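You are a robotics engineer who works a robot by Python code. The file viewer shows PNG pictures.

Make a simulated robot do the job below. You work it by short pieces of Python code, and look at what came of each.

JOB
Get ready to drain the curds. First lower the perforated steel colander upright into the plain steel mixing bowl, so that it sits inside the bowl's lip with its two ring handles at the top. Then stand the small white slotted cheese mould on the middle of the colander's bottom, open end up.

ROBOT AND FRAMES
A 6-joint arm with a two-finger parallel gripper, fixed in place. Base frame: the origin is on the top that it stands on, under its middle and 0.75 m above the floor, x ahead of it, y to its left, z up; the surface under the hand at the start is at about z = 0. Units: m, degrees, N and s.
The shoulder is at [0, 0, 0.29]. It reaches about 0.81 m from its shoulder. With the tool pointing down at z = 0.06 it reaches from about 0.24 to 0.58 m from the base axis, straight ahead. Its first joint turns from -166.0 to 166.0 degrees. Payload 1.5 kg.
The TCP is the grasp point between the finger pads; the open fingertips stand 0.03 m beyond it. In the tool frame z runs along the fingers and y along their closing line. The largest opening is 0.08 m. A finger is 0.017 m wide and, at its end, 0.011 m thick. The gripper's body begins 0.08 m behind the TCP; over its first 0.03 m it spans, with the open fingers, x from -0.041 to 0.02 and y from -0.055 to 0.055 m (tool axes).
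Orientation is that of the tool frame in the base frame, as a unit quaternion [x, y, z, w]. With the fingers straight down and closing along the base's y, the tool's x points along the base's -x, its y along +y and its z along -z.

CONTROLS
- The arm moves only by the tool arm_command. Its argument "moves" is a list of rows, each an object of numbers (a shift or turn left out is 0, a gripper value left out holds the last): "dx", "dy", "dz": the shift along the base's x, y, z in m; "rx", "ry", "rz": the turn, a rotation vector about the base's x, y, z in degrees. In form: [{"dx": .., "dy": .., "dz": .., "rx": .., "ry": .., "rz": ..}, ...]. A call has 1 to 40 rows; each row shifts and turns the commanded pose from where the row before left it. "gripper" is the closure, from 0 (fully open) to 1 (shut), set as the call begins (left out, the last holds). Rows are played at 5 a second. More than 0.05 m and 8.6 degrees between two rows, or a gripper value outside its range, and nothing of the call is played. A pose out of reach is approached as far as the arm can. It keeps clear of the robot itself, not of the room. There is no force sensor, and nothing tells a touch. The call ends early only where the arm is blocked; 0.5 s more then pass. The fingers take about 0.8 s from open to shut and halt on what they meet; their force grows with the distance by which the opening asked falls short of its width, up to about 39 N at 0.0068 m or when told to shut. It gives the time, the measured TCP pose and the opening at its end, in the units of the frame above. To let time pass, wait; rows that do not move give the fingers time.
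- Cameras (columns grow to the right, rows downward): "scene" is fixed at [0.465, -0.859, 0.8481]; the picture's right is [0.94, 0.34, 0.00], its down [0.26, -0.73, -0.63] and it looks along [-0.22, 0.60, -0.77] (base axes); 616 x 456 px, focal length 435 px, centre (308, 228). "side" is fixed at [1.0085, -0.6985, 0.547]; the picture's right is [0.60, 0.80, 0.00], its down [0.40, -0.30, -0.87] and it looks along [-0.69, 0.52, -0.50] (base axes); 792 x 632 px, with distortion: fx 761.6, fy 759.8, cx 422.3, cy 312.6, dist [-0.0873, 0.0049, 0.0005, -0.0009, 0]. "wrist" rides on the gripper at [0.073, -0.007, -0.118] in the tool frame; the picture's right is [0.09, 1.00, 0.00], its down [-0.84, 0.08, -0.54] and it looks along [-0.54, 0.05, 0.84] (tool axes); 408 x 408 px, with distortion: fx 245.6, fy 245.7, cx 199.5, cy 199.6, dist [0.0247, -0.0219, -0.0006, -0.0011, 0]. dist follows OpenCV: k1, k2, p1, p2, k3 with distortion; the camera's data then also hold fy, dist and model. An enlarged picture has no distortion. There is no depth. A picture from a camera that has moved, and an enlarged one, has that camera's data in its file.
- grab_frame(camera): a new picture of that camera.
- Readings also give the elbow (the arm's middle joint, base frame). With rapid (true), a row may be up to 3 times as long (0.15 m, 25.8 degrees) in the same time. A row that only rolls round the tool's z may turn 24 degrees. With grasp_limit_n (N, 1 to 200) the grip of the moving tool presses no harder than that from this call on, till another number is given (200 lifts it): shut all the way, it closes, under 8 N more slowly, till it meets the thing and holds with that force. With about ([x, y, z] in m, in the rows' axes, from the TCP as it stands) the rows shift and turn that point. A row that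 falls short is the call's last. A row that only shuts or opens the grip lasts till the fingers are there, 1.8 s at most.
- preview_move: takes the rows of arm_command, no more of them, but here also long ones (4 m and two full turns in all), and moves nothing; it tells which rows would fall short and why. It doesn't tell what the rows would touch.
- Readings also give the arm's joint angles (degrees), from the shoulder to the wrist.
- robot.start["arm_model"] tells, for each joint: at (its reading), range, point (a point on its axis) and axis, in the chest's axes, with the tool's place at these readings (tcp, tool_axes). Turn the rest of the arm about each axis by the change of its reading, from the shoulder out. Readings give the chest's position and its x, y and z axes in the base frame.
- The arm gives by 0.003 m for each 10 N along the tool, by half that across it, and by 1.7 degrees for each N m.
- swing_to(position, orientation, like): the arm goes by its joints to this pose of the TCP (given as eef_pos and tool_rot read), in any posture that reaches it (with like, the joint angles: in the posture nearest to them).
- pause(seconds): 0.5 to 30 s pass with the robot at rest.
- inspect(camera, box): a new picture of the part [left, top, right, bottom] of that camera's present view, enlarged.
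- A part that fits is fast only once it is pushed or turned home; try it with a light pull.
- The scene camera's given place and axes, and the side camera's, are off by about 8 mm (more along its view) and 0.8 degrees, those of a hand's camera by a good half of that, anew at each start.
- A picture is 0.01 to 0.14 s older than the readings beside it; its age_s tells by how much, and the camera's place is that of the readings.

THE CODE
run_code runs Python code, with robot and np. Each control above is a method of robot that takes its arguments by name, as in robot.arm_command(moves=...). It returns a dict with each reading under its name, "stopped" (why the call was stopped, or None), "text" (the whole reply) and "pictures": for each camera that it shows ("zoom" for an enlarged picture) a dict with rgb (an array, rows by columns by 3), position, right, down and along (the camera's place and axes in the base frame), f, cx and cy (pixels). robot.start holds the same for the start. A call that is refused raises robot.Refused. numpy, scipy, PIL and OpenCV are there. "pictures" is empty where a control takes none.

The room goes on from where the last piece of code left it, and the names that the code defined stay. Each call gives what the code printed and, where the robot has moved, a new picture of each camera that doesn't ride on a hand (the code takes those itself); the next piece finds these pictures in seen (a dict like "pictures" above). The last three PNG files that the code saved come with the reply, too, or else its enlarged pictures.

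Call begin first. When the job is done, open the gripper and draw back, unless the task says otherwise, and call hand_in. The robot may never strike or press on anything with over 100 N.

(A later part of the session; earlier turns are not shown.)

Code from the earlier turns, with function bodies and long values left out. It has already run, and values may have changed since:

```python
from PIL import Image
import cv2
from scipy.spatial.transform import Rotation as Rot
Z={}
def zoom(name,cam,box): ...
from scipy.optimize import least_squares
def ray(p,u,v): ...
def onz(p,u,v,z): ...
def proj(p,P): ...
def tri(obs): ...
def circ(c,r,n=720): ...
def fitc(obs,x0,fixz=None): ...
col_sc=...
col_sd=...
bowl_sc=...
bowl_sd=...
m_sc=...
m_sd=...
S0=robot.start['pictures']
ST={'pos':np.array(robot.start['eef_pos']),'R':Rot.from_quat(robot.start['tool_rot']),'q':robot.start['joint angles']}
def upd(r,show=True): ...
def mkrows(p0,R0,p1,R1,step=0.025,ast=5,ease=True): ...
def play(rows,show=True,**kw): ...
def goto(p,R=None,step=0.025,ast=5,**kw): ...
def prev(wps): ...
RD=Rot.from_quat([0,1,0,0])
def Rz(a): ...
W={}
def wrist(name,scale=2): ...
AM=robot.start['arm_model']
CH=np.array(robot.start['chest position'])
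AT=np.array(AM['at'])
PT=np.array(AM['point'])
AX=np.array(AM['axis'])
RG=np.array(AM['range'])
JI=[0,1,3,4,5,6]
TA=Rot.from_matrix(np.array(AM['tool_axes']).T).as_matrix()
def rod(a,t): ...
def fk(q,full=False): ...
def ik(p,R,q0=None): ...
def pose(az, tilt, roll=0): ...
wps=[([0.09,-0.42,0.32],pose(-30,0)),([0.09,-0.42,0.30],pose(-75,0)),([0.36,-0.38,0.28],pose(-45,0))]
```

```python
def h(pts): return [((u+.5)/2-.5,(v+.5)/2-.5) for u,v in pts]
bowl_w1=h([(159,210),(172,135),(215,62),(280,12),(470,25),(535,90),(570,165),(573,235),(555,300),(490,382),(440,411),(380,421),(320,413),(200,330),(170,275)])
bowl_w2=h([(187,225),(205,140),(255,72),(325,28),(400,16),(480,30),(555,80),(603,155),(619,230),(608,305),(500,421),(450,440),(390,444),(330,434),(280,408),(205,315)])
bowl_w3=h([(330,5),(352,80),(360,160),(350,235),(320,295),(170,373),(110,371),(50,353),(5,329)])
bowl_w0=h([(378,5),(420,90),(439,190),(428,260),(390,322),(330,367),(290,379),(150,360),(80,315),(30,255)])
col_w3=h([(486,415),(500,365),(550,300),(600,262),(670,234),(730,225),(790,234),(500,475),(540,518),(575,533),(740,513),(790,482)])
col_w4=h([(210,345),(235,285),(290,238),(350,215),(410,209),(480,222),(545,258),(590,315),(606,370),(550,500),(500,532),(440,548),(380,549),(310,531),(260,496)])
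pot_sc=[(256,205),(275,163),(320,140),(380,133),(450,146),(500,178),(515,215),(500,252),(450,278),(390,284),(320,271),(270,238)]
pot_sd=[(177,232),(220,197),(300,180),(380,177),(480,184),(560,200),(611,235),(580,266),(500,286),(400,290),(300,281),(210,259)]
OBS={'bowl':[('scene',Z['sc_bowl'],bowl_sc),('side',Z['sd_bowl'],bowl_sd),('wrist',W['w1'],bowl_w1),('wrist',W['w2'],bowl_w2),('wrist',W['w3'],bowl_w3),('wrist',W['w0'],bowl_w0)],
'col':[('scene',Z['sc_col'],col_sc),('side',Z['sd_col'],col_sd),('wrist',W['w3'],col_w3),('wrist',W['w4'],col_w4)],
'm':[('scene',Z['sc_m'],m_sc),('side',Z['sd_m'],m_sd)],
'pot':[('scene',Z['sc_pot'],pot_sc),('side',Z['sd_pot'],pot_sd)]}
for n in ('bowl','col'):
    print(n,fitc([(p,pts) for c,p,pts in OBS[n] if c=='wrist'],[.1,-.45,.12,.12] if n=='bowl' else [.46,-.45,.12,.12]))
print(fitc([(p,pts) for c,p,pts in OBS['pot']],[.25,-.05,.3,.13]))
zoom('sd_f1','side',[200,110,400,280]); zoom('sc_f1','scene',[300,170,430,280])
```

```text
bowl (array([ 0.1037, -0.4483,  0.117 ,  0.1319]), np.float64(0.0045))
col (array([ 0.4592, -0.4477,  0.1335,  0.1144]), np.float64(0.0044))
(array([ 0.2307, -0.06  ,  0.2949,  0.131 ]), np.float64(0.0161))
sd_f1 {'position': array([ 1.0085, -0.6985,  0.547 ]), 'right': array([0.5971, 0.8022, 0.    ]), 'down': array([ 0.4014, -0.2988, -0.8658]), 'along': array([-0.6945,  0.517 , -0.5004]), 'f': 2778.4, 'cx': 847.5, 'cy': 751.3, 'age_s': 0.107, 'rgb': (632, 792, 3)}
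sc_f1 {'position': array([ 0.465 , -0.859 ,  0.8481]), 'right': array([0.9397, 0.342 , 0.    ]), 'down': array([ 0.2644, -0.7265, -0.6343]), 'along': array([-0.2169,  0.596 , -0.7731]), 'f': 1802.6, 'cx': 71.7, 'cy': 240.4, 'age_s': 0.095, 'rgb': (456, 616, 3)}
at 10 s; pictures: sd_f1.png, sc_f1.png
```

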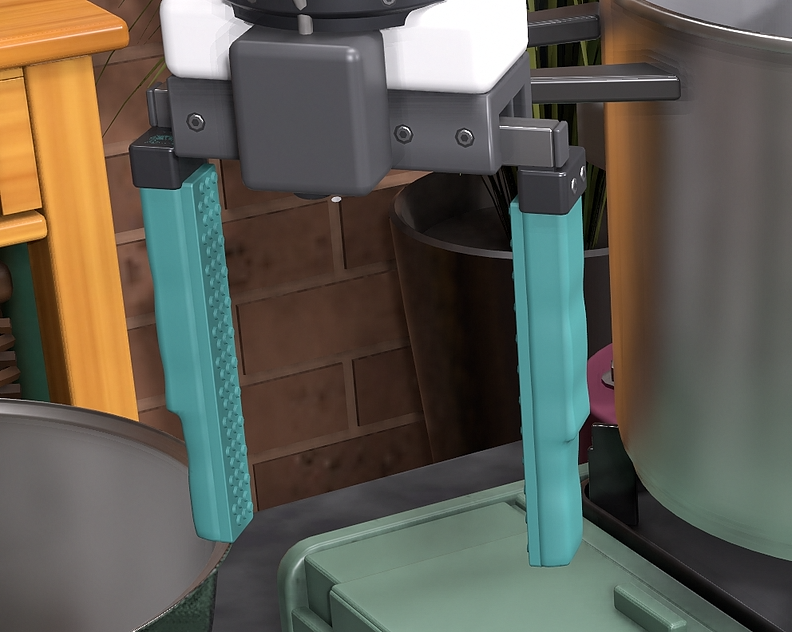

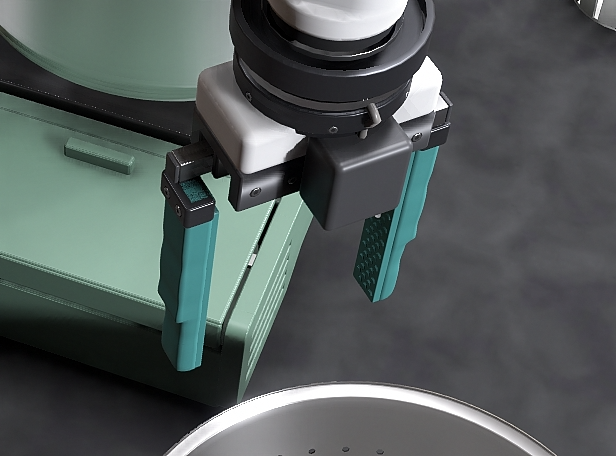

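```python
CAL={'scene':np.zeros(6),'side':np.zeros(6),'wrist':np.zeros(6)}
def cor(p,cam,c=None):
    c=CAL[cam] if c is None else c
    M=np.array([p['right'],p['down'],p['along']],float).T
    q=dict(p);M2=M@Rot.from_rotvec(c[3:]).as_matrix()
    q['position']=np.array(p['position'])+M@c[:3];q['right'],q['down'],q['along']=M2.T
    return q
def T(pt,p=None,R=None):
    return (ST['pos'] if p is None else p)+(ST['R'] if R is None else R).apply(pt)
PTS=[('side',Z['sd_f1'],T([-.0085,-.04,.03]),(231,543)),('side',Z['sd_f1'],T([.0085,-.04,.03]),(252,517)),('side',Z['sd_f1'],T([-.0085,.04,.03]),(529,565)),
('scene',Z['sc_f1'],T([-.0085,.04,.03]),(373,302)),('scene',Z['sc_f1'],T([.0085,.04,.03]),(354,276)),('scene',Z['sc_f1'],T([-.0085,-.04,.03]),(201,367)),
('wrist',W['w4'],T([.0085,-.04,.03]),h([(287,304)])[0]),('wrist',W['w4'],T([.0085,.04,.03]),h([(531,327)])[0])]
for c,p,P,uv in PTS: print(c,proj(p,P).round(1),uv)
def nrm(p,pts):
    pts=np.array(pts,float)
    if 'dist' in p:
        K=np.array([[p['f'],0,p['cx']],[0,p['fy'],p['cy']],[0,0,1]])
        xy=cv2.undistortPoints(pts[:,None,:],K,np.array(p['dist'],float))[:,0]
    else: xy=(pts-[p['cx'],p['cy']])/p['f']
    return np.c_[xy,np.ones(len(xy))]
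def onzs(p,pts,z):
    d=nrm(p,pts)@np.array([p['right'],p['down'],p['along']]);o=np.array(p['position'])
    return o+d*((z-o[2])/d[:,2])[:,None]
OBS['m'].append(('side',Z['sd_m'],[]));OBS['m'].pop()
BASE={'mb':[('side',Z['sd_m'],[(182,470),(215,508),(290,541),(380,553),(440,543),(472,520)]),('scene',Z['sc_m'],[(168,315),(185,345),(225,370),(275,379),(315,372)])],
'cb':[('side',Z['sd_col'],[(292,545),(320,570),(370,586),(420,588),(480,579),(540,553),(572,520)])]}
def BA():
    names=list(OBS)
    x0=np.r_[np.zeros(18),np.ravel([[.1,-.45,.12,.13],[.46,-.45,.12,.12],[.5,.13,.08,.05],[.23,-.06,.3,.13]]),.04,.055]
    def res(x):
        C={'scene':x[:6],'side':x[6:12],'wrist':x[12:18]};out=[]
        for c in C:
            s=.55 if c=='wrist' else 1
            out+=[C[c][:3]/(.006*s),C[c][3:]/np.radians(.6*s)]
        for i,n in enumerate(names):
            cx,cy,z,r=x[18+4*i:22+4*i]
            for c,p,pts in OBS[n]:
                P=onzs(cor(p,c,C[c]),pts,z); out.append((np.hypot(P[:,0]-cx,P[:,1]-cy)-r)/(.0015 if c=='wrist' else .001))
        for n,i,k in (('mb',2,-2),('cb',1,-1)):
            cx,cy=x[18+4*i:20+4*i]
            for c,p,pts in BASE[n]:
                P=onzs(cor(p,c,C[c]),pts,0); out.append((np.hypot(P[:,0]-cx,P[:,1]-cy)-x[k])/.001)
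        for c,p,P,uv in PTS:
            o,d=ray(cor(p,c,C[c]),*uv); out.append(np.cross(d,P-o)/.001)
        return np.concatenate(out)
    s=least_squares(res,x0,loss='soft_l1',x_scale=.01)
    x=s.x
    for i,c in enumerate(('scene','side','wrist')):
        CAL[c]=x[6*i:6*i+6];print(c,(CAL[c][:3]*1000).round(1),np.degrees(CAL[c][3:]).round(2))
    G={n:x[18+4*i:22+4*i] for i,n in enumerate(names)}
    for n in G: print(n,G[n].round(4))
    print(x[-2:],'rms',np.sqrt(np.mean(s.fun**2)))
    return G
G=BA()
```

```text
side [[246.2 547.9]] (231, 543)
side [[267.  520.9]] (252, 517)
side [[534.1 568.6]] (529, 565)
scene [[367.5 313. ]] (373, 302)
scene [[347.9 285. ]] (354, 276)
scene [[204.9 375.2]] (201, 367)
wrist [[140.3 152. ]] (143.25, 151.75)
wrist [[263.2 162.8]] (265.25, 163.25)
scene [-5.8  1.5 22.8] [-0.43  0.55 -1.17]
side [-2.5 -2.7  4.2] [-0.14  0.37 -0.56]
wrist [-1.6 -2.3  1.8] [-0.64 -0.14 -0.23]
bowl [ 0.1033 -0.45    0.1218  0.1294]
col [ 0.4648 -0.4538  0.1241  0.1192]
m [0.5073 0.1213 0.0845 0.048 ]
pot [ 0.2406 -0.0811  0.2987  0.1254]
[0.03856745 0.06326769] rms 0.9244616306510894
at 10 s; pictures: none, as the robot has not moved
```

```python
FP=[('side',Z['sd_f1'],(-1,-1),(231,543)),('side',Z['sd_f1'],(1,-1),(252,517)),('side',Z['sd_f1'],(-1,1),(529,565)),
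('scene',Z['sc_f1'],(-1,1),(373,302)),('scene',Z['sc_f1'],(1,1),(354,276)),('scene',Z['sc_f1'],(-1,-1),(201,367)),
('wrist',W['w4'],(1,-1),h([(287,304)])[0]),('wrist',W['w4'],(1,1),h([(531,327)])[0])]
FP=[(c,p,s,uv,ST['pos'].copy(),ST['R']) for c,p,s,uv in FP]
def BA():
    names=list(OBS)
    x0=np.r_[np.zeros(18),np.ravel([[.1,-.45,.12,.13],[.46,-.45,.12,.12],[.5,.13,.08,.05],[.23,-.06,.3,.13]]),.041,.03,.04,.055]
    def res(x):
        C={'scene':x[:6],'side':x[6:12],'wrist':x[12:18]};out=[]
        for c in C:
            s=.55 if c=='wrist' else 1
            out+=[C[c][:3]/(np.array([.004,.004,.007])*s),C[c][3:]/np.radians(.5*s)]
        for i,n in enumerate(names):
            cx,cy,z,r=x[18+4*i:22+4*i]
            for c,p,pts in OBS[n]:
                P=onzs(cor(p,c,C[c]),pts,z); out.append((np.hypot(P[:,0]-cx,P[:,1]-cy)-r)/(.002 if c=='wrist' else .0015))
        for n,i,k in (('mb',2,-2),('cb',1,-1)):
            cx,cy=x[18+4*i:20+4*i]
            for c,p,pts in BASE[n]:
                P=onzs(cor(p,c,C[c]),pts,0); out.append((np.hypot(P[:,0]-cx,P[:,1]-cy)-x[k])/.0015)
        for c,p,s,uv,tp,tR in FP:
            P=T([.0085*s[0],x[-4]*s[1],x[-3]],tp,tR)
            o,d=ray(cor(p,c,C[c]),*uv); out.append(np.cross(d,P-o)/.001)
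        out.append([(x[-3]-.03)/.001])
        return np.concatenate(out)
    s=least_squares(res,x0,x_scale=.01)
    x=s.x
    for i,c in enumerate(('scene','side','wrist')):
        CAL[c]=x[6*i:6*i+6];print(c,(CAL[c][:3]*1000).round(1),np.degrees(CAL[c][3:]).round(2))
    G={n:x[18+4*i:22+4*i] for i,n in enumerate(names)}
    for n in G:
        print(n,G[n].round(4))
        for c,p,pts in OBS[n]:
            P=onzs(cor(p,c),pts,G[n][2]);print('   ',c,((np.hypot(P[:,0]-G[n][0],P[:,1]-G[n][1])-G[n][3])*1000).round(1))
    print(x[-4:],'rms',np.sqrt(np.mean(s.fun**2)))
    return G
G=BA()
```

```text
scene [-4.7  1.4 20.2] [-0.4   0.47 -1.15]
side [-2.  -2.8  1.8] [-0.13  0.36 -0.54]
wrist [-1.2 -0.7  0.4] [-0.43 -0.25 -0.19]
bowl [ 0.1028 -0.4502  0.1224  0.1298]
    scene [ 0.1 -0.  -0.1 -0.1  0.4 -1.4 -0.2 -0.9 -0.8 -0.7 -0.5 -1.  -0.   0.1
 -0.5]
    side [-0.1 -0.3 -1.8  0.5 -1.2 -0.4 -0.7  0.7  0.8 -1.9 -1.5 -0.6  1.   1.1
 -0.5]
    wrist [ 0.2 -1.  -0.6  0.9  1.7  0.4  0.8 -0.9 -2.4 -2.8 -0.5 -1.2 -1.6  0.2
  1.1]
    wrist [-0.4  0.6  0.6  1.   0.4  0.6  0.3  0.1  1.1  2.5 -1.3 -0.7 -1.8  0.1
 -0.4 -1.1]
    wrist [0.6 0.6 1.1 1.9 1.2 0.5 2.5 2.1 0.3]
    wrist [ 0.7 -0.4  1.   1.7  0.   0.5  0.3  2.9  3.8  1.3]
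col [ 0.4651 -0.454   0.1244  0.1195]
    scene [ 1.3  0.  -0.2 -0.1 -0.1 -0.1 -1.9 -1.8  0.1  0.8  2.2  0.6 -0.5 -0.5
 -0.7 -0.9]
    side [ 0.5 -0.9  1.   1.1  0.6  0.6  1.1  1.3  1.1  0.3 -0.3 -0.1 -0.   0.1
  1.5  1.   0.4]
    wrist [-0.2 -0.1 -0.7 -0.3 -1.3 -1.6 -2.3 -1.7  0.5  1.7  3.4  2.3]
    wrist [-1.5  1.2  1.3  1.1  0.9  0.3 -0.4 -1.6 -1.8 -1.8 -1.3 -2.5 -2.5 -1.5
 -3.2]
m [0.5074 0.123  0.0845 0.0481]
    scene [ 0.5  0.2  0.2  0.3 -0.5 -1.7  0.1  0.2 -0.4 -1.1 -1.  -0.7]
    side [ 0.1 -0.1  0.   0.3  0.9 -0.1  0.4  0.2 -0.6 -0.4  0.1  1.1  1.6  0.3]
pot [ 0.2404 -0.0801  0.2996  0.1259]
    scene [-0.8  1.1  0.8 -0.8 -1.2 -0.8 -0.8  1.6  0.5 -1.5 -1.2 -1. ]
    side [ 0.4 -0.6  2.8  0.7 -1.2  0.2 -0.7 -0.3  2.8  1.3 -1.2 -0.1]
[0.04083149 0.02946832 0.03888985 0.06347112] rms 0.6925101502798743
at 10 s; pictures: none, as the robot has not moved
```

```python
def gam(p,name,g=0.45,over=None):
    im=(255*(p['rgb']/255.)**g).astype(np.uint8).copy()
    if over:
        for P,colr in over:
            for u,v in proj(p,P): cv2.circle(im,(int(round(u)),int(round(v))),1,colr,-1)
    Image.fromarray(im).save(name+'.png')
gam(Z['sd_col'],'a');gam(Z['sd_bowl'],'b')
p=zoom('sd_h','side',[290,400,430,510]);gam(p,'sd_h',.6)
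```

```text
sd_h {'position': array([ 1.0085, -0.6985,  0.547 ]), 'right': array([0.5971, 0.8022, 0.    ]), 'down': array([ 0.4014, -0.2988, -0.8658]), 'along': array([-0.6945,  0.517 , -0.5004]), 'f': 4276.7, 'cx': 748.3, 'cy': -490.0, 'age_s': 0.107, 'rgb': (632, 792, 3)}
at 10 s; pictures: a.png, b.png, sd_h.png
```

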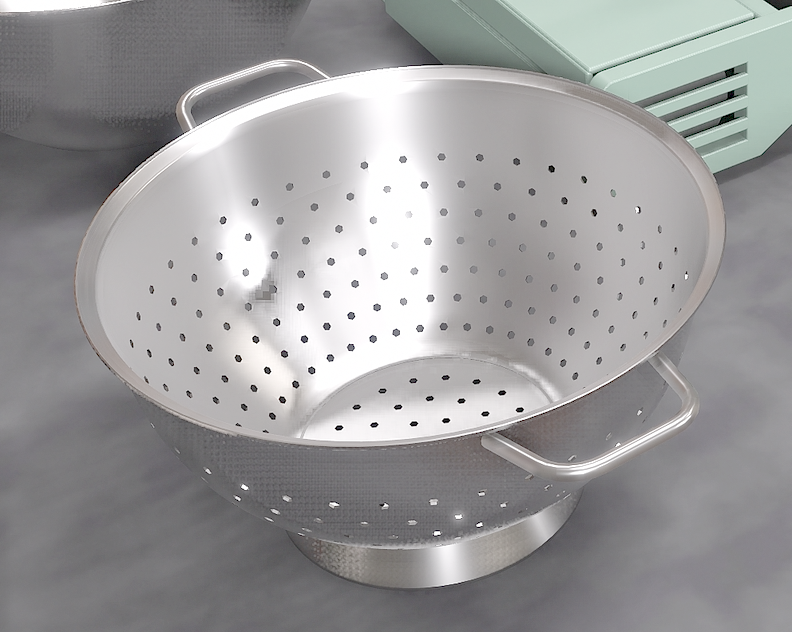

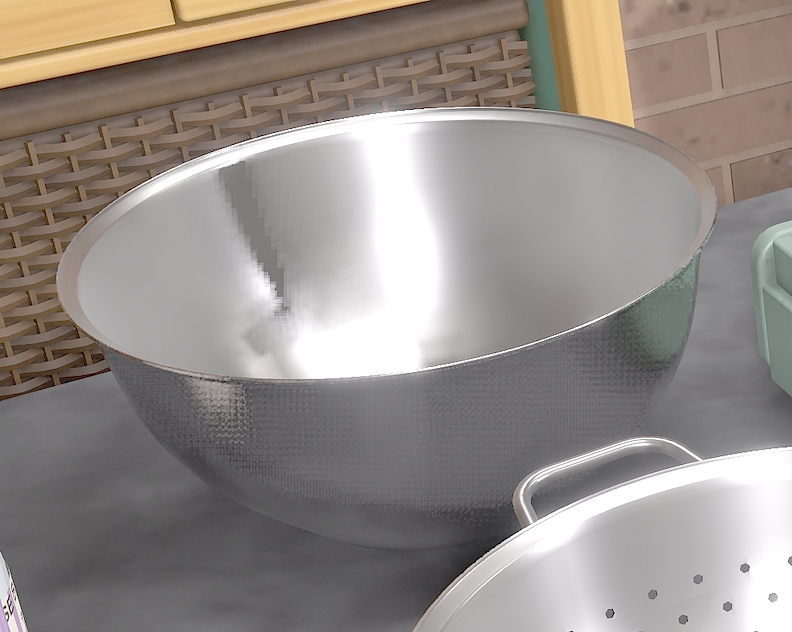

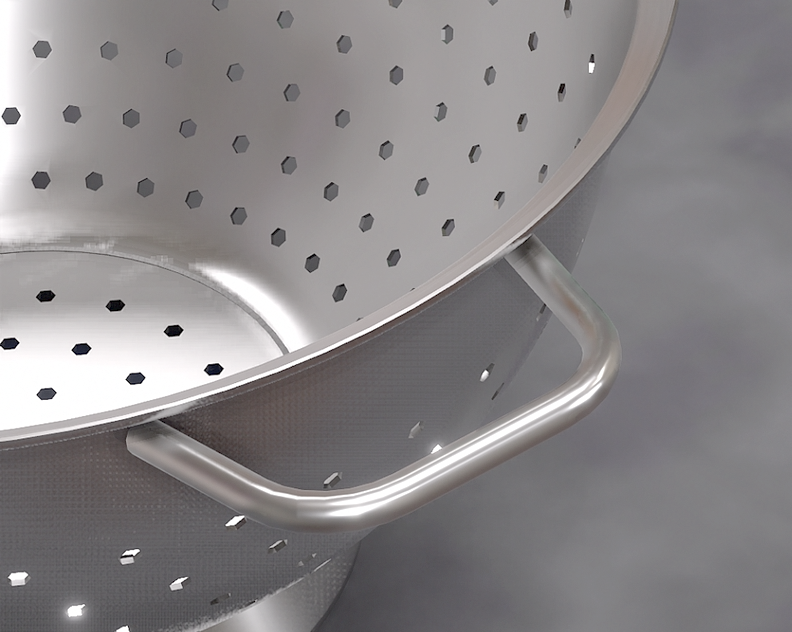

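```python
def env(p,pts,c,zs):
    out=[]
    for z in zs:
        P=onzs(p,pts,z); out.append(np.hypot(P[:,0]-c[0],P[:,1]-c[1]).min())
    return np.array(out)
def dens(pts,n=8):
    from scipy.interpolate import splprep,splev
    pts=np.array(pts,float);t,u=splprep(pts.T,s=len(pts)*.5,k=min(3,len(pts)-1));return np.array(splev(np.linspace(0,1,n*len(pts)),t)).T
zs=np.arange(0,0.125,0.01)
pc=cor(Z['sd_col'],'side');pb=cor(Z['sd_bowl'],'side')
print(zs)
print('colL',env(pc,dens([(132,394),(152,428),(185,465),(230,503),(290,533),(360,547),(420,547)]),G['col'],zs).round(3))
print('colR',env(pc,dens([(691,322),(680,365),(655,415),(620,455),(585,485),(520,522),(420,547)]),G['col'],zs).round(3))
print('bowlL',env(pb,dens([(102,347),(120,388),(160,443),(210,486),(280,521),(350,543),(420,548)]),G['bowl'],zs).round(3))
print('bowlR',env(pb,dens([(700,255),(694,310),(676,372),(650,420)]),G['bowl'],zs).round(3))
print('col inner',fitc([(pc,[(96,285),(120,218),(200,143),(320,96),(440,80),(560,92),(650,132),(700,185),(709,228),(690,292)])],[.46,-.45,.12,.11],0.122))
print('bowl inner',fitc([(pb,[(77,285),(105,228),(190,180),(330,135),(470,121),(590,132),(675,168),(701,210)])],[.1,-.45,.12,.11],0.120))
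sc=cor(Z['sc_col'],'scene');w4=cor(W['w4'],'wrist');w3=cor(W['w3'],'wrist')
hp={}
hp['Lout_a']=tri([(sc,97,129),(pc,291,64),(w4,*h([(238,201)])[0]),(w3,*h([(497,295)])[0])])
hp['Lout_b']=tri([(sc,72,187),(pc,183,103),(w4,*h([(186,262)])[0]),(w3,*h([(459,365)])[0])])
hp['Rout_a']=tri([(sc,537,256),(pc,692,408),(w4,*h([(564,520)])[0])])
hp['Rout_b']=tri([(sc,525,328),(pc,560,471),(w4,*h([(510,551)])[0])])
for k,v in hp.items(): print(k,v[0].round(4),v[1],(v[0][:2]-G['col'][:2]).round(4))
print('centre hole',tri([(sc,279,291),(w4,*h([(404,338)])[0]),(pc,429,398)]))
print('bowl bottom',fitc([(cor(W['w2'],'wrist'),h([(335,225),(355,178),(400,158),(450,182),(467,228),(450,273),(405,293),(355,275)])),(cor(Z['sc_bowl'],'scene'),[(258,330),(285,281),(350,257),(400,273),(419,310),(395,362),(335,390),(280,372)])],[.1,-.45,0,.05]))
print('col bottom',fitc([(w4,h([(337,335),(357,293),(400,277),(450,296),(470,340),(450,383),(405,398),(357,380)]))],[.46,-.45,0,.05],0.02))
```

```text
[0.   0.01 0.02 0.03 0.04 0.05 0.06 0.07 0.08 0.09 0.1  0.11 0.12]
colL [0.04  0.05  0.06  0.07  0.08  0.09  0.097 0.102 0.106 0.109 0.111 0.115
 0.119]
colR [0.04  0.05  0.06  0.07  0.08  0.09  0.098 0.103 0.106 0.108 0.11  0.114
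 0.119]
bowlL [0.056 0.069 0.08  0.09  0.098 0.105 0.11  0.114 0.117 0.118 0.119 0.122
 0.129]
bowlR [0.095 0.092 0.091 0.094 0.1   0.106 0.111 0.114 0.117 0.12  0.121 0.124
 0.13 ]
col inner (array([ 0.4664, -0.4537,  0.12  ,  0.1132]), np.float64(0.0014))
bowl inner (array([ 0.1082, -0.4516, -0.3687,  0.1231]), np.float64(0.0019))
Lout_a [ 0.3214 -0.4354  0.1208] [0.0002, 0.0006, 0.0017, 0.0018] [-0.1437  0.0186]
Lout_b [ 0.3227 -0.4828  0.1196] [0.0016, 0.0029, 0.0031, 0.003] [-0.1424 -0.0288]
Rout_a [ 0.6079 -0.4237  0.121 ] [0.0022, 0.0011, 0.0029] [0.1429 0.0304]
Rout_b [ 0.6084 -0.4731  0.1211] [0.0012, 0.0016, 0.0012] [ 0.1433 -0.019 ]
centre hole (array([ 0.46112703, -0.45213816,  0.02971049]), [0.0078, 0.0038, 0.0058])
bowl bottom (array([ 1.031e-01, -4.503e-01,  4.000e-04,  5.340e-02]), np.float64(0.0023))
col bottom (array([ 0.4641, -0.455 , -1.9363,  0.0519]), np.float64(0.0012))
at 10 s; pictures: none, as the robot has not moved
```

```python
for u,v in [(320,420),(410,466),(490,486)]: print('bottle near base',onz(w3,*h([(u,v)])[0],0).round(3))
print('bottle1',onz(cor(W['w2'],'wrist'),*h([(372,437)])[0],0.0).round(3))
sd0=cor(S0['side'],'side');sc0=cor(S0['scene'],'scene')
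print('cap',tri([(sc0,369,431),(sd0,5,372)]))
spot=cor(Z['sd_pot'],'side');cpot=cor(Z['sc_pot'],'scene')
print('pot handle',tri([(spot,85,270),(cpot,245,297)]),tri([(spot,115,301),(cpot,297,322)]))
print('ladle collar',tri([(spot,511,170),(cpot,394,124)]))
print('stove corner',tri([(w3,*h([(668,72)])[0]),(w4,*h([(490,45)])[0])]))
def potclear(q):
    p,M,pts=fk(q,True)
    chain=[pts[1],pts[3],pts[4],pts[5],pts[6],p-0.08*M[:,2]]
    S=np.vstack([np.linspace(a,b,15) for a,b in zip(chain[:-1],chain[1:])])
    ob=np.vstack([circ(G['pot'][:3],G['pot'][3],120),np.linspace([.16,-.24,.29],[.24,-.255,.29],10)])
    d=np.linalg.norm(S[:,None]-ob[None],axis=2).min(1)
    return d.reshape(5,15).min(1).round(3)
print('now',potclear(ST['q']))
def colgrip(c,az,r=0.116,z=0.121,tilt=17):
    u=np.array([np.cos(np.radians(az)),np.sin(np.radians(az)),0])
    return np.array([c[0],c[1],z])-r*u, pose(az,tilt,90)
for az in (-45,-55,-35):
    p,R=colgrip(G['col'],az);q,e=ik(p,R);print(az,p.round(3),R.as_matrix()[:,0].round(2),q,e,potclear(q))
    q,e=ik(p+[0,0,.17],R,q);print('   up',q,e,potclear(q))
    p,R=colgrip(G['bowl'],az-15);q,e=ik(p+[0,0,.17],R,q);print('   bowl up',q,e,potclear(q))
    q,e=ik(p,R,q);print('   bowl',q,e,potclear(q))
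```

```text
bottle near base [ 0.276 -0.648  0.   ]
bottle near base [ 0.381 -0.663 -0.   ]
bottle near base [ 0.47  -0.652  0.   ]
bottle1 [ 0.149 -0.663  0.   ]
cap (array([ 0.48739851, -0.67791153,  0.24602775]), [0.0042, 0.0042])
pot handle (array([ 0.16221608, -0.24219976,  0.28212407]), [0.0002, 0.0002]) (array([ 0.21728225, -0.25459461,  0.28009549]), [0.0005, 0.0005])
ladle collar (array([0.20988953, 0.03758343, 0.31213284]), [0.0003, 0.0003])
stove corner (array([ 0.34782302, -0.30654584,  0.09610795]), [0.0013, 0.0013])
now [0.047 0.099 0.152 0.232 0.205]
-45 [ 0.383 -0.372  0.121] [ 0.71  0.71 -0.  ] [ 44.1  82.9   0.    2.  -38.4 114.9  52.9] 0.0733 [0.007 0.007 0.061 0.229 0.23 ]
   up [ 44.1  65.    0.    2.  -49.3 133.   41.8] 0.0434 [0.042 0.089 0.157 0.253 0.221]
   bowl up [ 87.7  -1.    0.  114.4  -6.4  60.7  40.9] 0.0 [0.127 0.304 0.267 0.215 0.174]
   bowl [ 87.7  19.1   0.  130.7  22.8  19.6  31.7] 0.0 [0.125 0.242 0.164 0.155 0.156]
-55 [ 0.399 -0.359  0.121] [ 0.82  0.57 -0.  ] [ 40.2  83.    0.    2.  -42.3 114.7  67. ] 0.0704 [0.008 0.004 0.063 0.231 0.233]
   up [ 40.3  65.1   0.    2.  -53.  132.7  54.8] 0.0408 [0.039 0.091 0.153 0.25  0.222]
   bowl up [ 81.7  -3.    0.  116.5 -11.1  58.3  60.3] 0.0 [0.128 0.3   0.25  0.196 0.152]
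   bowl [ 81.7  17.7   0.  133.1  11.5  15.1  60. ] 0.0 [0.124 0.232 0.134 0.126 0.128]
-35 [ 0.37  -0.388  0.121] [ 0.57  0.82 -0.  ] [47.9 44.4  0.  83.  -4.5 42.  61.6] 0.0 [0.084 0.156 0.111 0.13  0.143]
   up [ 47.9  33.5   0.   65.9 -17.   75.5  54.6] 0.0 [0.099 0.223 0.233 0.206 0.18 ]
   bowl up [ 92.6   2.3   0.  110.6  -3.6  64.7  23.1] 0.0 [0.127 0.308 0.287 0.236 0.196]
   bowl [ 92.6  21.4   0.  126.5  24.7  25.9  12.8] 0.0 [0.125 0.252 0.194 0.184 0.184]
at 10 s; pictures: none, as the robot has not moved
```

```python
QS=[45,35,0,80,-15,60,50]
for az in (-45,-55,-35):
    p,R=colgrip(G['col'],az);q,e=ik(p,R,QS);print(az,p.round(3),q,e,potclear(q))
    q,e=ik(p+[0,0,.17],R,q);print('   up',q,e,potclear(q))
p=zoom('sd_pot2','side',[280,0,620,280])
d=np.abs(p['rgb'].astype(float)-Z['sd_pot']['rgb']).mean(2)
Image.fromarray(np.clip(d*4,0,255).astype(np.uint8)).save('d.png')
zoom('sc_pot2','scene',[200,20,420,190])
```

```text
-45 [ 0.383 -0.372  0.121] [ 44.1  43.8   0.   84.1 -11.   40.7  80.8] 0.0 [0.083 0.155 0.111 0.128 0.141]
   up [ 44.1  32.8   0.   67.2 -21.   74.3  70.3] 0.0 [0.099 0.226 0.23  0.204 0.179]
-55 [ 0.399 -0.359  0.121] [ 40.3  44.6   0.   82.7 -18.2  42.4  98.9] 0.0 [0.079 0.152 0.111 0.135 0.15 ]
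   up [ 40.3  33.8   0.   65.5 -26.   75.8  84.9] 0.0 [0.096 0.223 0.227 0.205 0.185]
-35 [ 0.37  -0.388  0.121] [47.9 44.4  0.  83.  -4.5 42.  61.6] 0.0 [0.084 0.156 0.111 0.13  0.143]
   up [ 47.9  33.5   0.   65.9 -17.   75.5  54.6] 0.0 [0.099 0.223 0.233 0.206 0.18 ]
sd_pot2 {'position': array([ 1.0085, -0.6985,  0.547 ]), 'right': array([0.5971, 0.8022, 0.    ]), 'down': array([ 0.4014, -0.2988, -0.8658]), 'along': array([-0.6945,  0.517 , -0.5004]), 'f': 1672.9, 'cx': 332.7, 'cy': 703.9, 'age_s': 0.107, 'rgb': (632, 792, 3)}
sc_pot2 {'position': array([ 0.465 , -0.859 ,  0.8481]), 'right': array([0.9397, 0.342 , 0.    ]), 'down': array([ 0.2644, -0.7265, -0.6343]), 'along': array([-0.2169,  0.596 , -0.7731]), 'f': 1166.4, 'cx': 302.6, 'cy': 557.9, 'age_s': 0.095, 'rgb': (456, 616, 3)}
at 10 s; pictures: sd_pot2.png, d.png, sc_pot2.png
```

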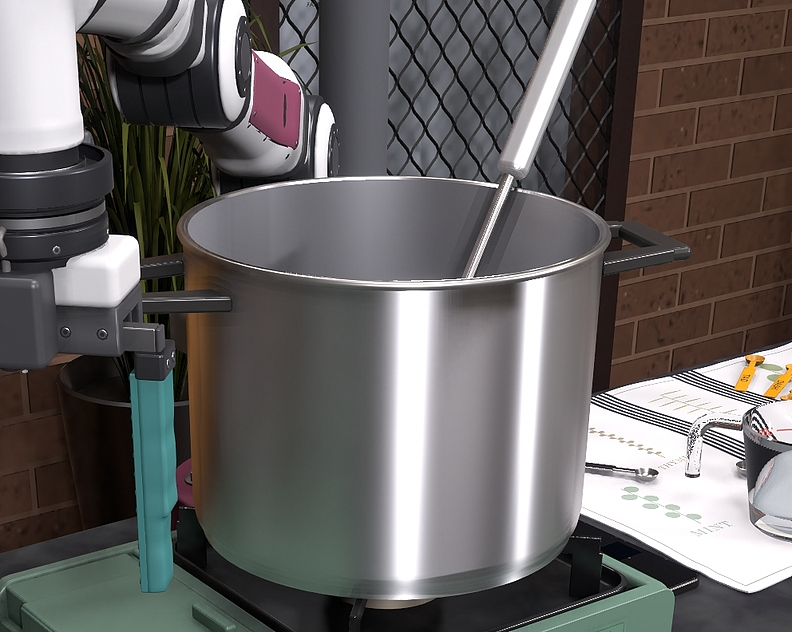

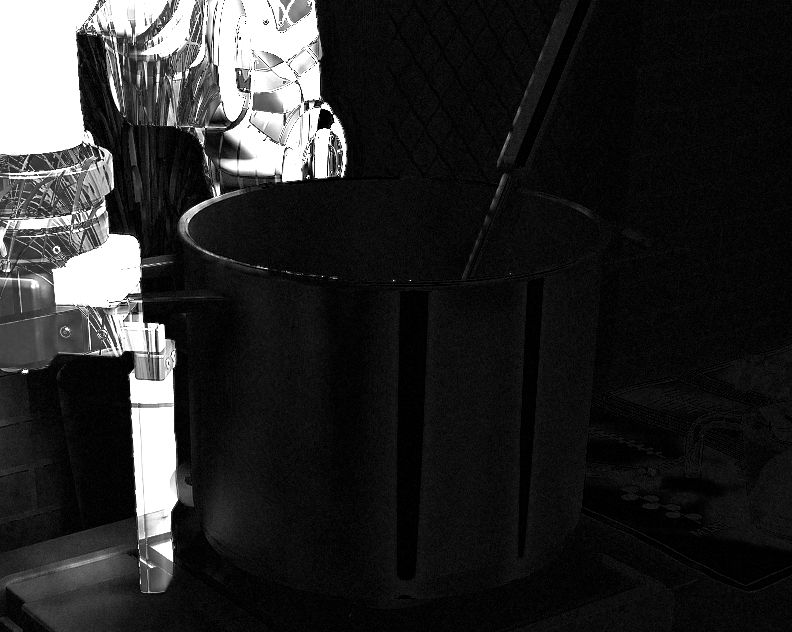

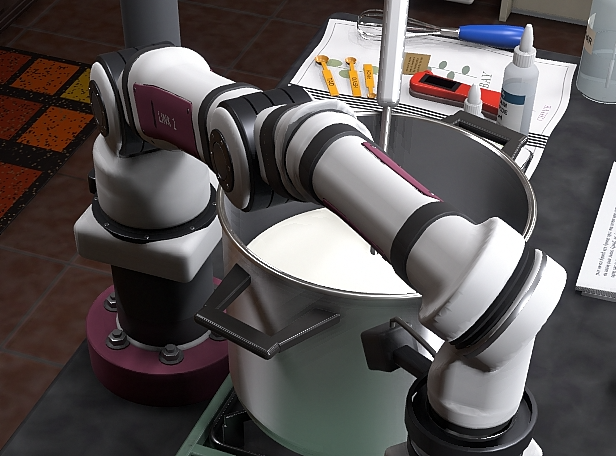

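```python
def check(wps,n=10,extra=None,q0=None):
    p,R,q=(ST['pos'],ST['R'],ST['q']) if q0 is None else (fk(q0)[0],Rot.from_matrix(fk(q0)[1]),q0)
    for p1,R1 in wps:
        p1=np.array(p1,float);rv=(R1*R.inv()).as_rotvec();cl=[];es=[];ex=[];dq=0
        for t in np.linspace(0,1,n+1)[1:]:
            q2,e=ik(p+(p1-p)*t,Rot.from_rotvec(rv*t)*R,q);dq=max(dq,np.abs(q2-np.array(q)).max());q=q2;cl.append(potclear(q));es.append(e)
            if extra: ex.append(extra(q))
        print(p1.round(3),q,'err',max(es),'dq',round(dq,1),'clear',np.min(cl,0),np.min(ex,0) if extra else '')
        p,R=p1,R1
    return q
AZ=-42
pg,Rg=colgrip(G['col'],AZ)
zt=Rg.apply([0,0,1])
pb_,Rb=colgrip(G['bowl'],AZ-5)
wps=[([0.365,-0.36,0.25],pose(AZ,17,0)),(pg-0.10*zt,Rg),(pg,Rg),(pg+[0,0,.16],Rg),(pb_+[0,0,.16],Rb),(pb_+[0,0,.01],Rb)]
check(wps)
goto(*wps[0]);goto(*wps[1],ast=7,gripper=0.5)
wrist('w5')
```

```text
[ 0.365 -0.36   0.25 ] [ 45.   29.7   0.   80.8 -15.5  61.5 -20.1] err 0.0 dq 15.5 clear [0.063 0.136 0.174 0.16  0.144] 
[ 0.357 -0.357  0.217] [ 45.5  30.2   0.   87.  -12.7  53.4  71.6] err 0.0 dq 9.2 clear [0.103 0.22  0.167 0.133 0.127] 
[ 0.379 -0.376  0.121] [45.2 43.9  0.  84.1 -8.9 40.7 75. ] err 0.0 dq 1.5 clear [0.083 0.155 0.109 0.127 0.127] 
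[ 0.379 -0.376  0.281] [ 45.2  33.    0.   68.8 -18.9  72.   66.4] err 0.0 dq 3.7 clear [0.086 0.165 0.12  0.132 0.139] 
[ 0.024 -0.365  0.281] [ 93.8   4.1   0.  110.6  -2.1  63.7  18.2] err 0.0 dq 8.9 clear [0.107 0.242 0.219 0.164 0.123] 
[ 0.024 -0.365  0.131] [ 93.8  20.7   0.  124.5  21.6  30.   10.1] err 0.0 dq 3.5 clear [0.126 0.258 0.205 0.191 0.187] 
t 11.4 pos [0.3655, -0.3595, 0.2515] rot [0.351, 0.924, -0.054, 0.142] w 0.0802 q [45.0, 29.3, 0.0, 81.5, -15.1, 60.5, -20.3] elbow [0.1217, -0.1223, 0.5362] stopped None
t 14.9 pos [0.3572, -0.3594, 0.2146] rot [0.904, 0.401, 0.06, 0.132] w 0.0401 q [45.5, 30.7, 0.0, 86.5, -12.8, 53.8, 71.5] elbow [0.1249, -0.1269, 0.5331] stopped None
at 15 s; pictures: scene, side, w5.png
```

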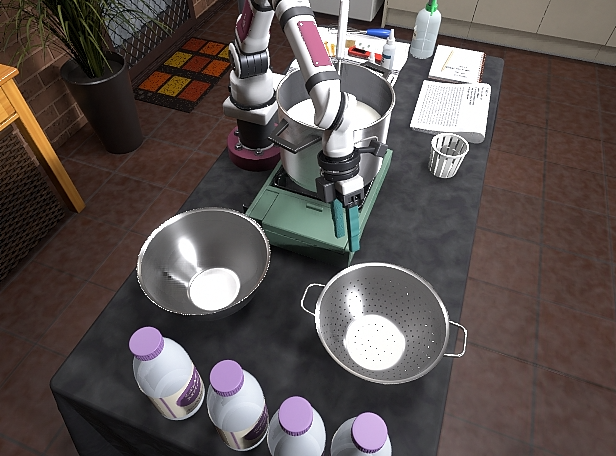

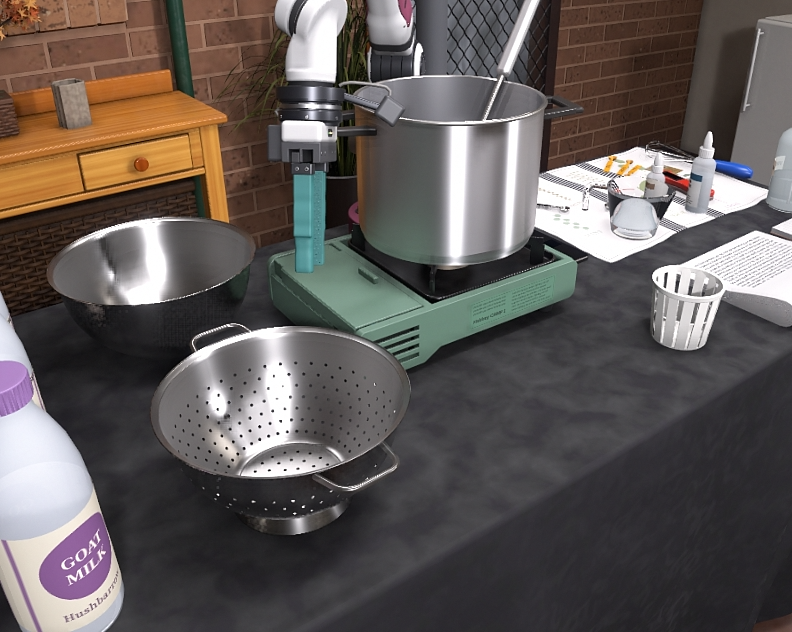

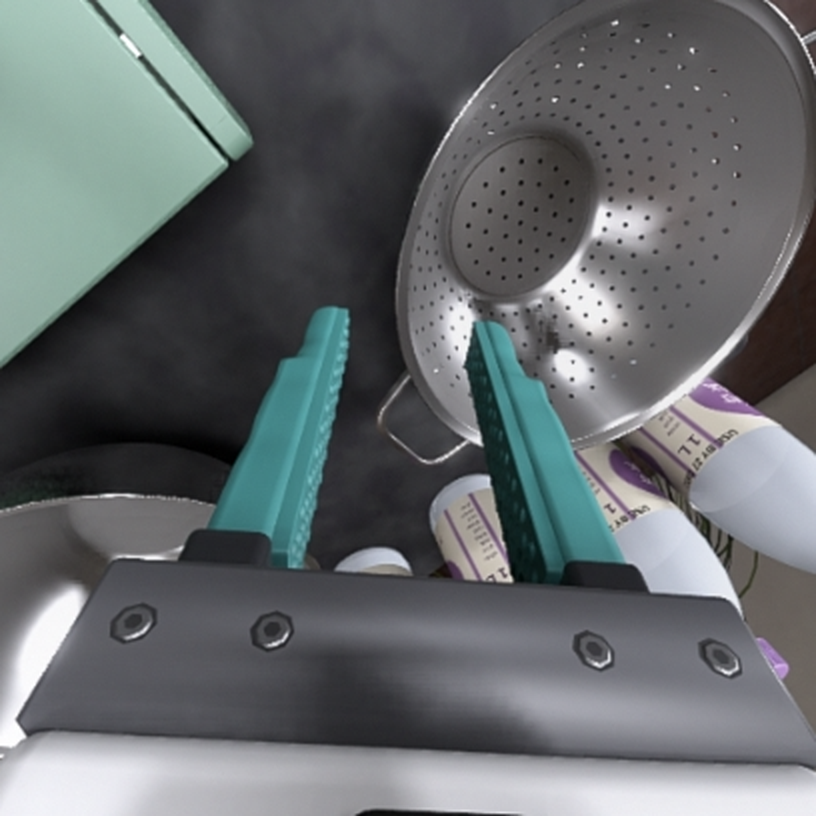

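```python
def wover(name,curves=(),g=.8,scale=2):
    p=wrist(name,scale);pc=cor(p,'wrist')
    im=np.array(Image.fromarray((255*(p['rgb']/255.)**g).astype(np.uint8)).resize((408*scale,408*scale),Image.LANCZOS))
    for P,colr in curves:
        P=np.atleast_2d(P);P=P[((P-pc['position'])@pc['along'])>0.6*np.linalg.norm(P-pc['position'],axis=1)]
        if len(P)==0: continue
        for u,v in (proj(pc,P)+.5)*scale-.5: cv2.circle(im,(int(round(u)),int(round(v))),1,colr,-1)
    Image.fromarray(im).save(name+'.png');return pc
goto(pg-0.04*zt,Rg,step=.015)
wover('w6',[(circ(G['col'][:3],G['col'][3],120),(255,0,0)),(pg,(0,255,0))]);
```

```text
t 16.6 pos [0.371, -0.367, 0.1593] rot [0.904, 0.401, 0.064, 0.136] w 0.0401 q [45.3, 37.7, 0.0, 86.8, -9.6, 44.6, 73.8] elbow [0.1465, -0.1462, 0.5091] stopped None
at 17 s; pictures: scene, side, w6.png
```

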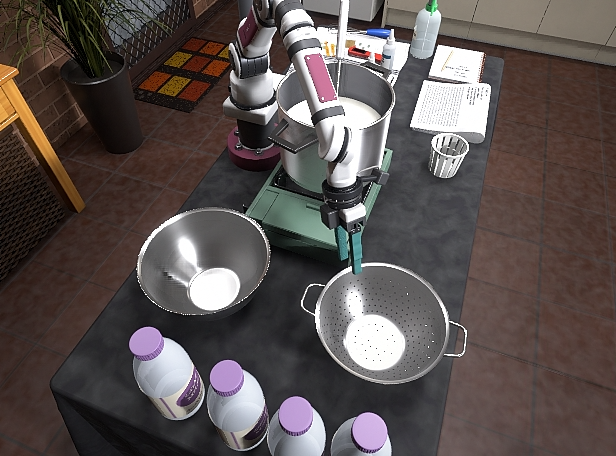

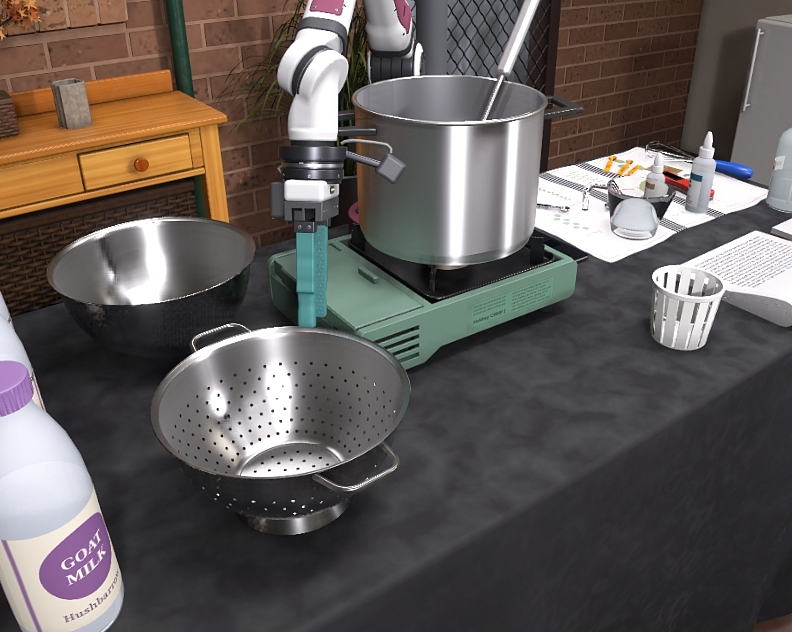

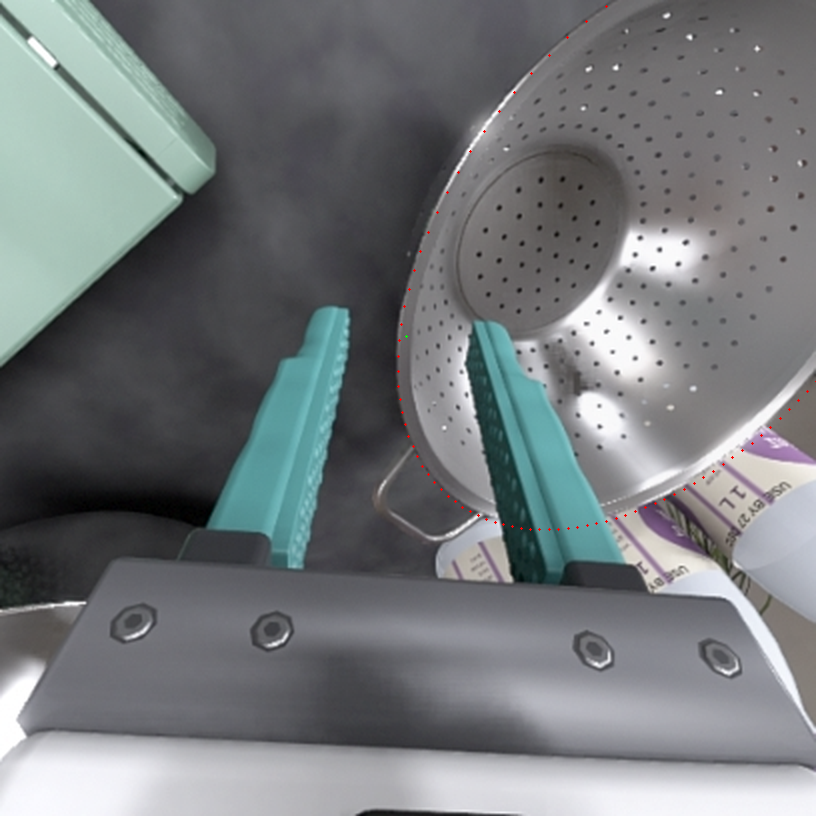

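```python
goto(pg+0.002*zt,Rg,step=.01)
wover('w7',[(circ(G['col'][:3],G['col'][3],120),(255,0,0)),(pg,(0,255,0))]);
zoom('z1','scene',[300,210,420,310]);
```

```text
t 18.5 pos [0.3781, -0.3769, 0.1199] rot [0.904, 0.402, 0.059, 0.135] w 0.0401 q [45.3, 44.0, 0.0, 84.3, -9.1, 40.4, 75.3] elbow [0.161, -0.1665, 0.4826] stopped None
z1 {'position': array([ 0.465 , -0.859 ,  0.8481]), 'right': array([0.9397, 0.342 , 0.    ]), 'down': array([ 0.2644, -0.7265, -0.6343]), 'along': array([-0.2169,  0.596 , -0.7731]), 'f': 1982.9, 'cx': 70.9, 'cy': 82.1, 'age_s': 0.125, 'rgb': (456, 616, 3)}
at 19 s; pictures: scene, side, w7.png, z1.png
```

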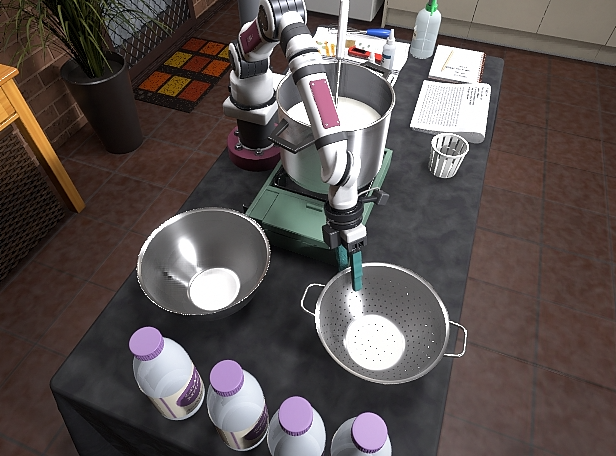

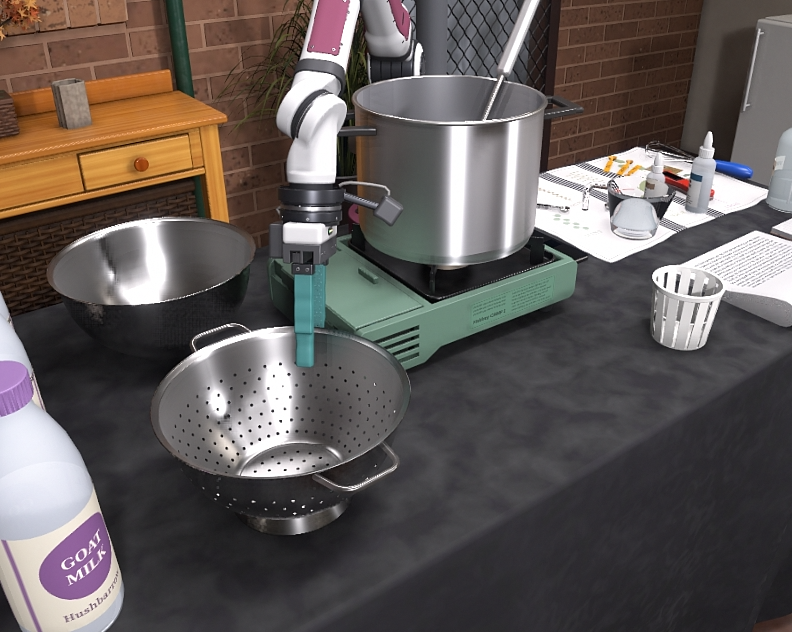

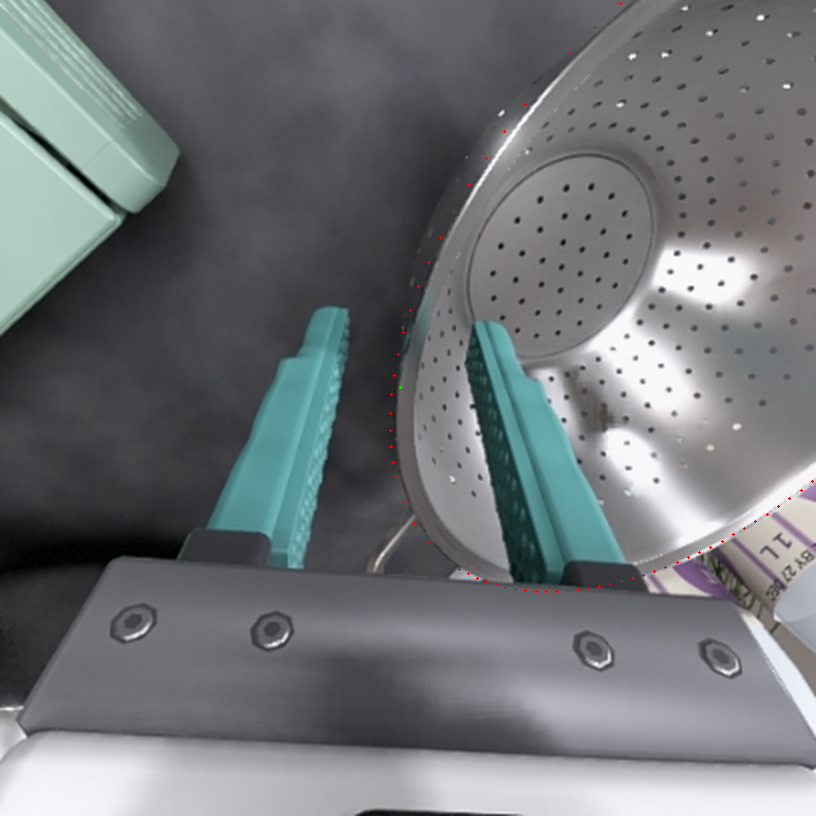

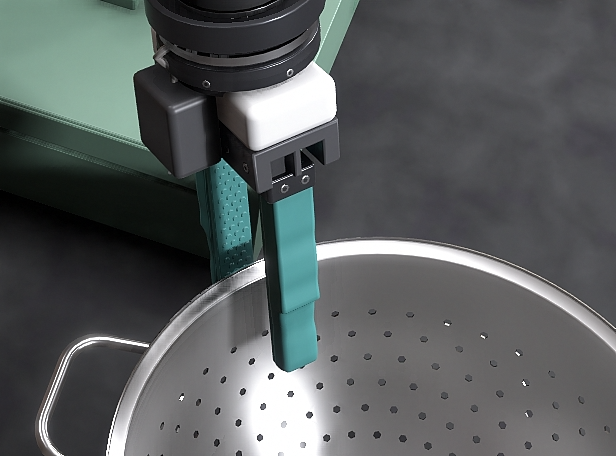

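```python
def rel(d,n=None,step=.01,rv=(0,0,0),**kw):
    d=np.array(d,float);rv=np.array(rv,float)
    n=n or max(1,int(np.ceil(max(np.linalg.norm(d)/step,np.linalg.norm(rv)/3))))
    return play([dict(dx=d[0]/n,dy=d[1]/n,dz=d[2]/n,rx=rv[0]/n,ry=rv[1]/n,rz=rv[2]/n) for i in range(n)],**kw)
def grip(g,n=4,**kw): return play([dict(dx=0.)]*n,gripper=g,**kw)
U=np.array([np.cos(np.radians(AZ)),np.sin(np.radians(AZ)),0])
rel(0.002*U+[0,0,-.001],gripper=0.8,n=3)
grip(1.0,5)
wover('w8');zoom('z1','side',[130,300,430,550]);
```

```text
t 20.0 pos [0.3797, -0.3766, 0.1196] rot [0.902, 0.407, 0.059, 0.134] w 0.016 q [45.2, 44.4, 0.0, 83.8, -8.9, 40.6, 74.7] elbow [0.1628, -0.1625, 0.4853] stopped None
t 22.0 pos [0.3806, -0.3772, 0.1201] rot [0.903, 0.402, 0.061, 0.139] w 0.0066 q [45.2, 44.1, 0.0, 84.3, -8.8, 39.8, 75.5] elbow [0.1633, -0.1641, 0.4855] stopped None
z1 {'position': array([ 1.0085, -0.6985,  0.547 ]), 'right': array([0.5971, 0.8022, 0.    ]), 'down': array([ 0.4014, -0.2988, -0.8658]), 'along': array([-0.6945,  0.517 , -0.5004]), 'f': 1882.9, 'cx': 755.1, 'cy': 31.7, 'age_s': 0.116, 'rgb': (632, 792, 3)}
at 22 s; pictures: scene, side, w8.png, z1.png
```

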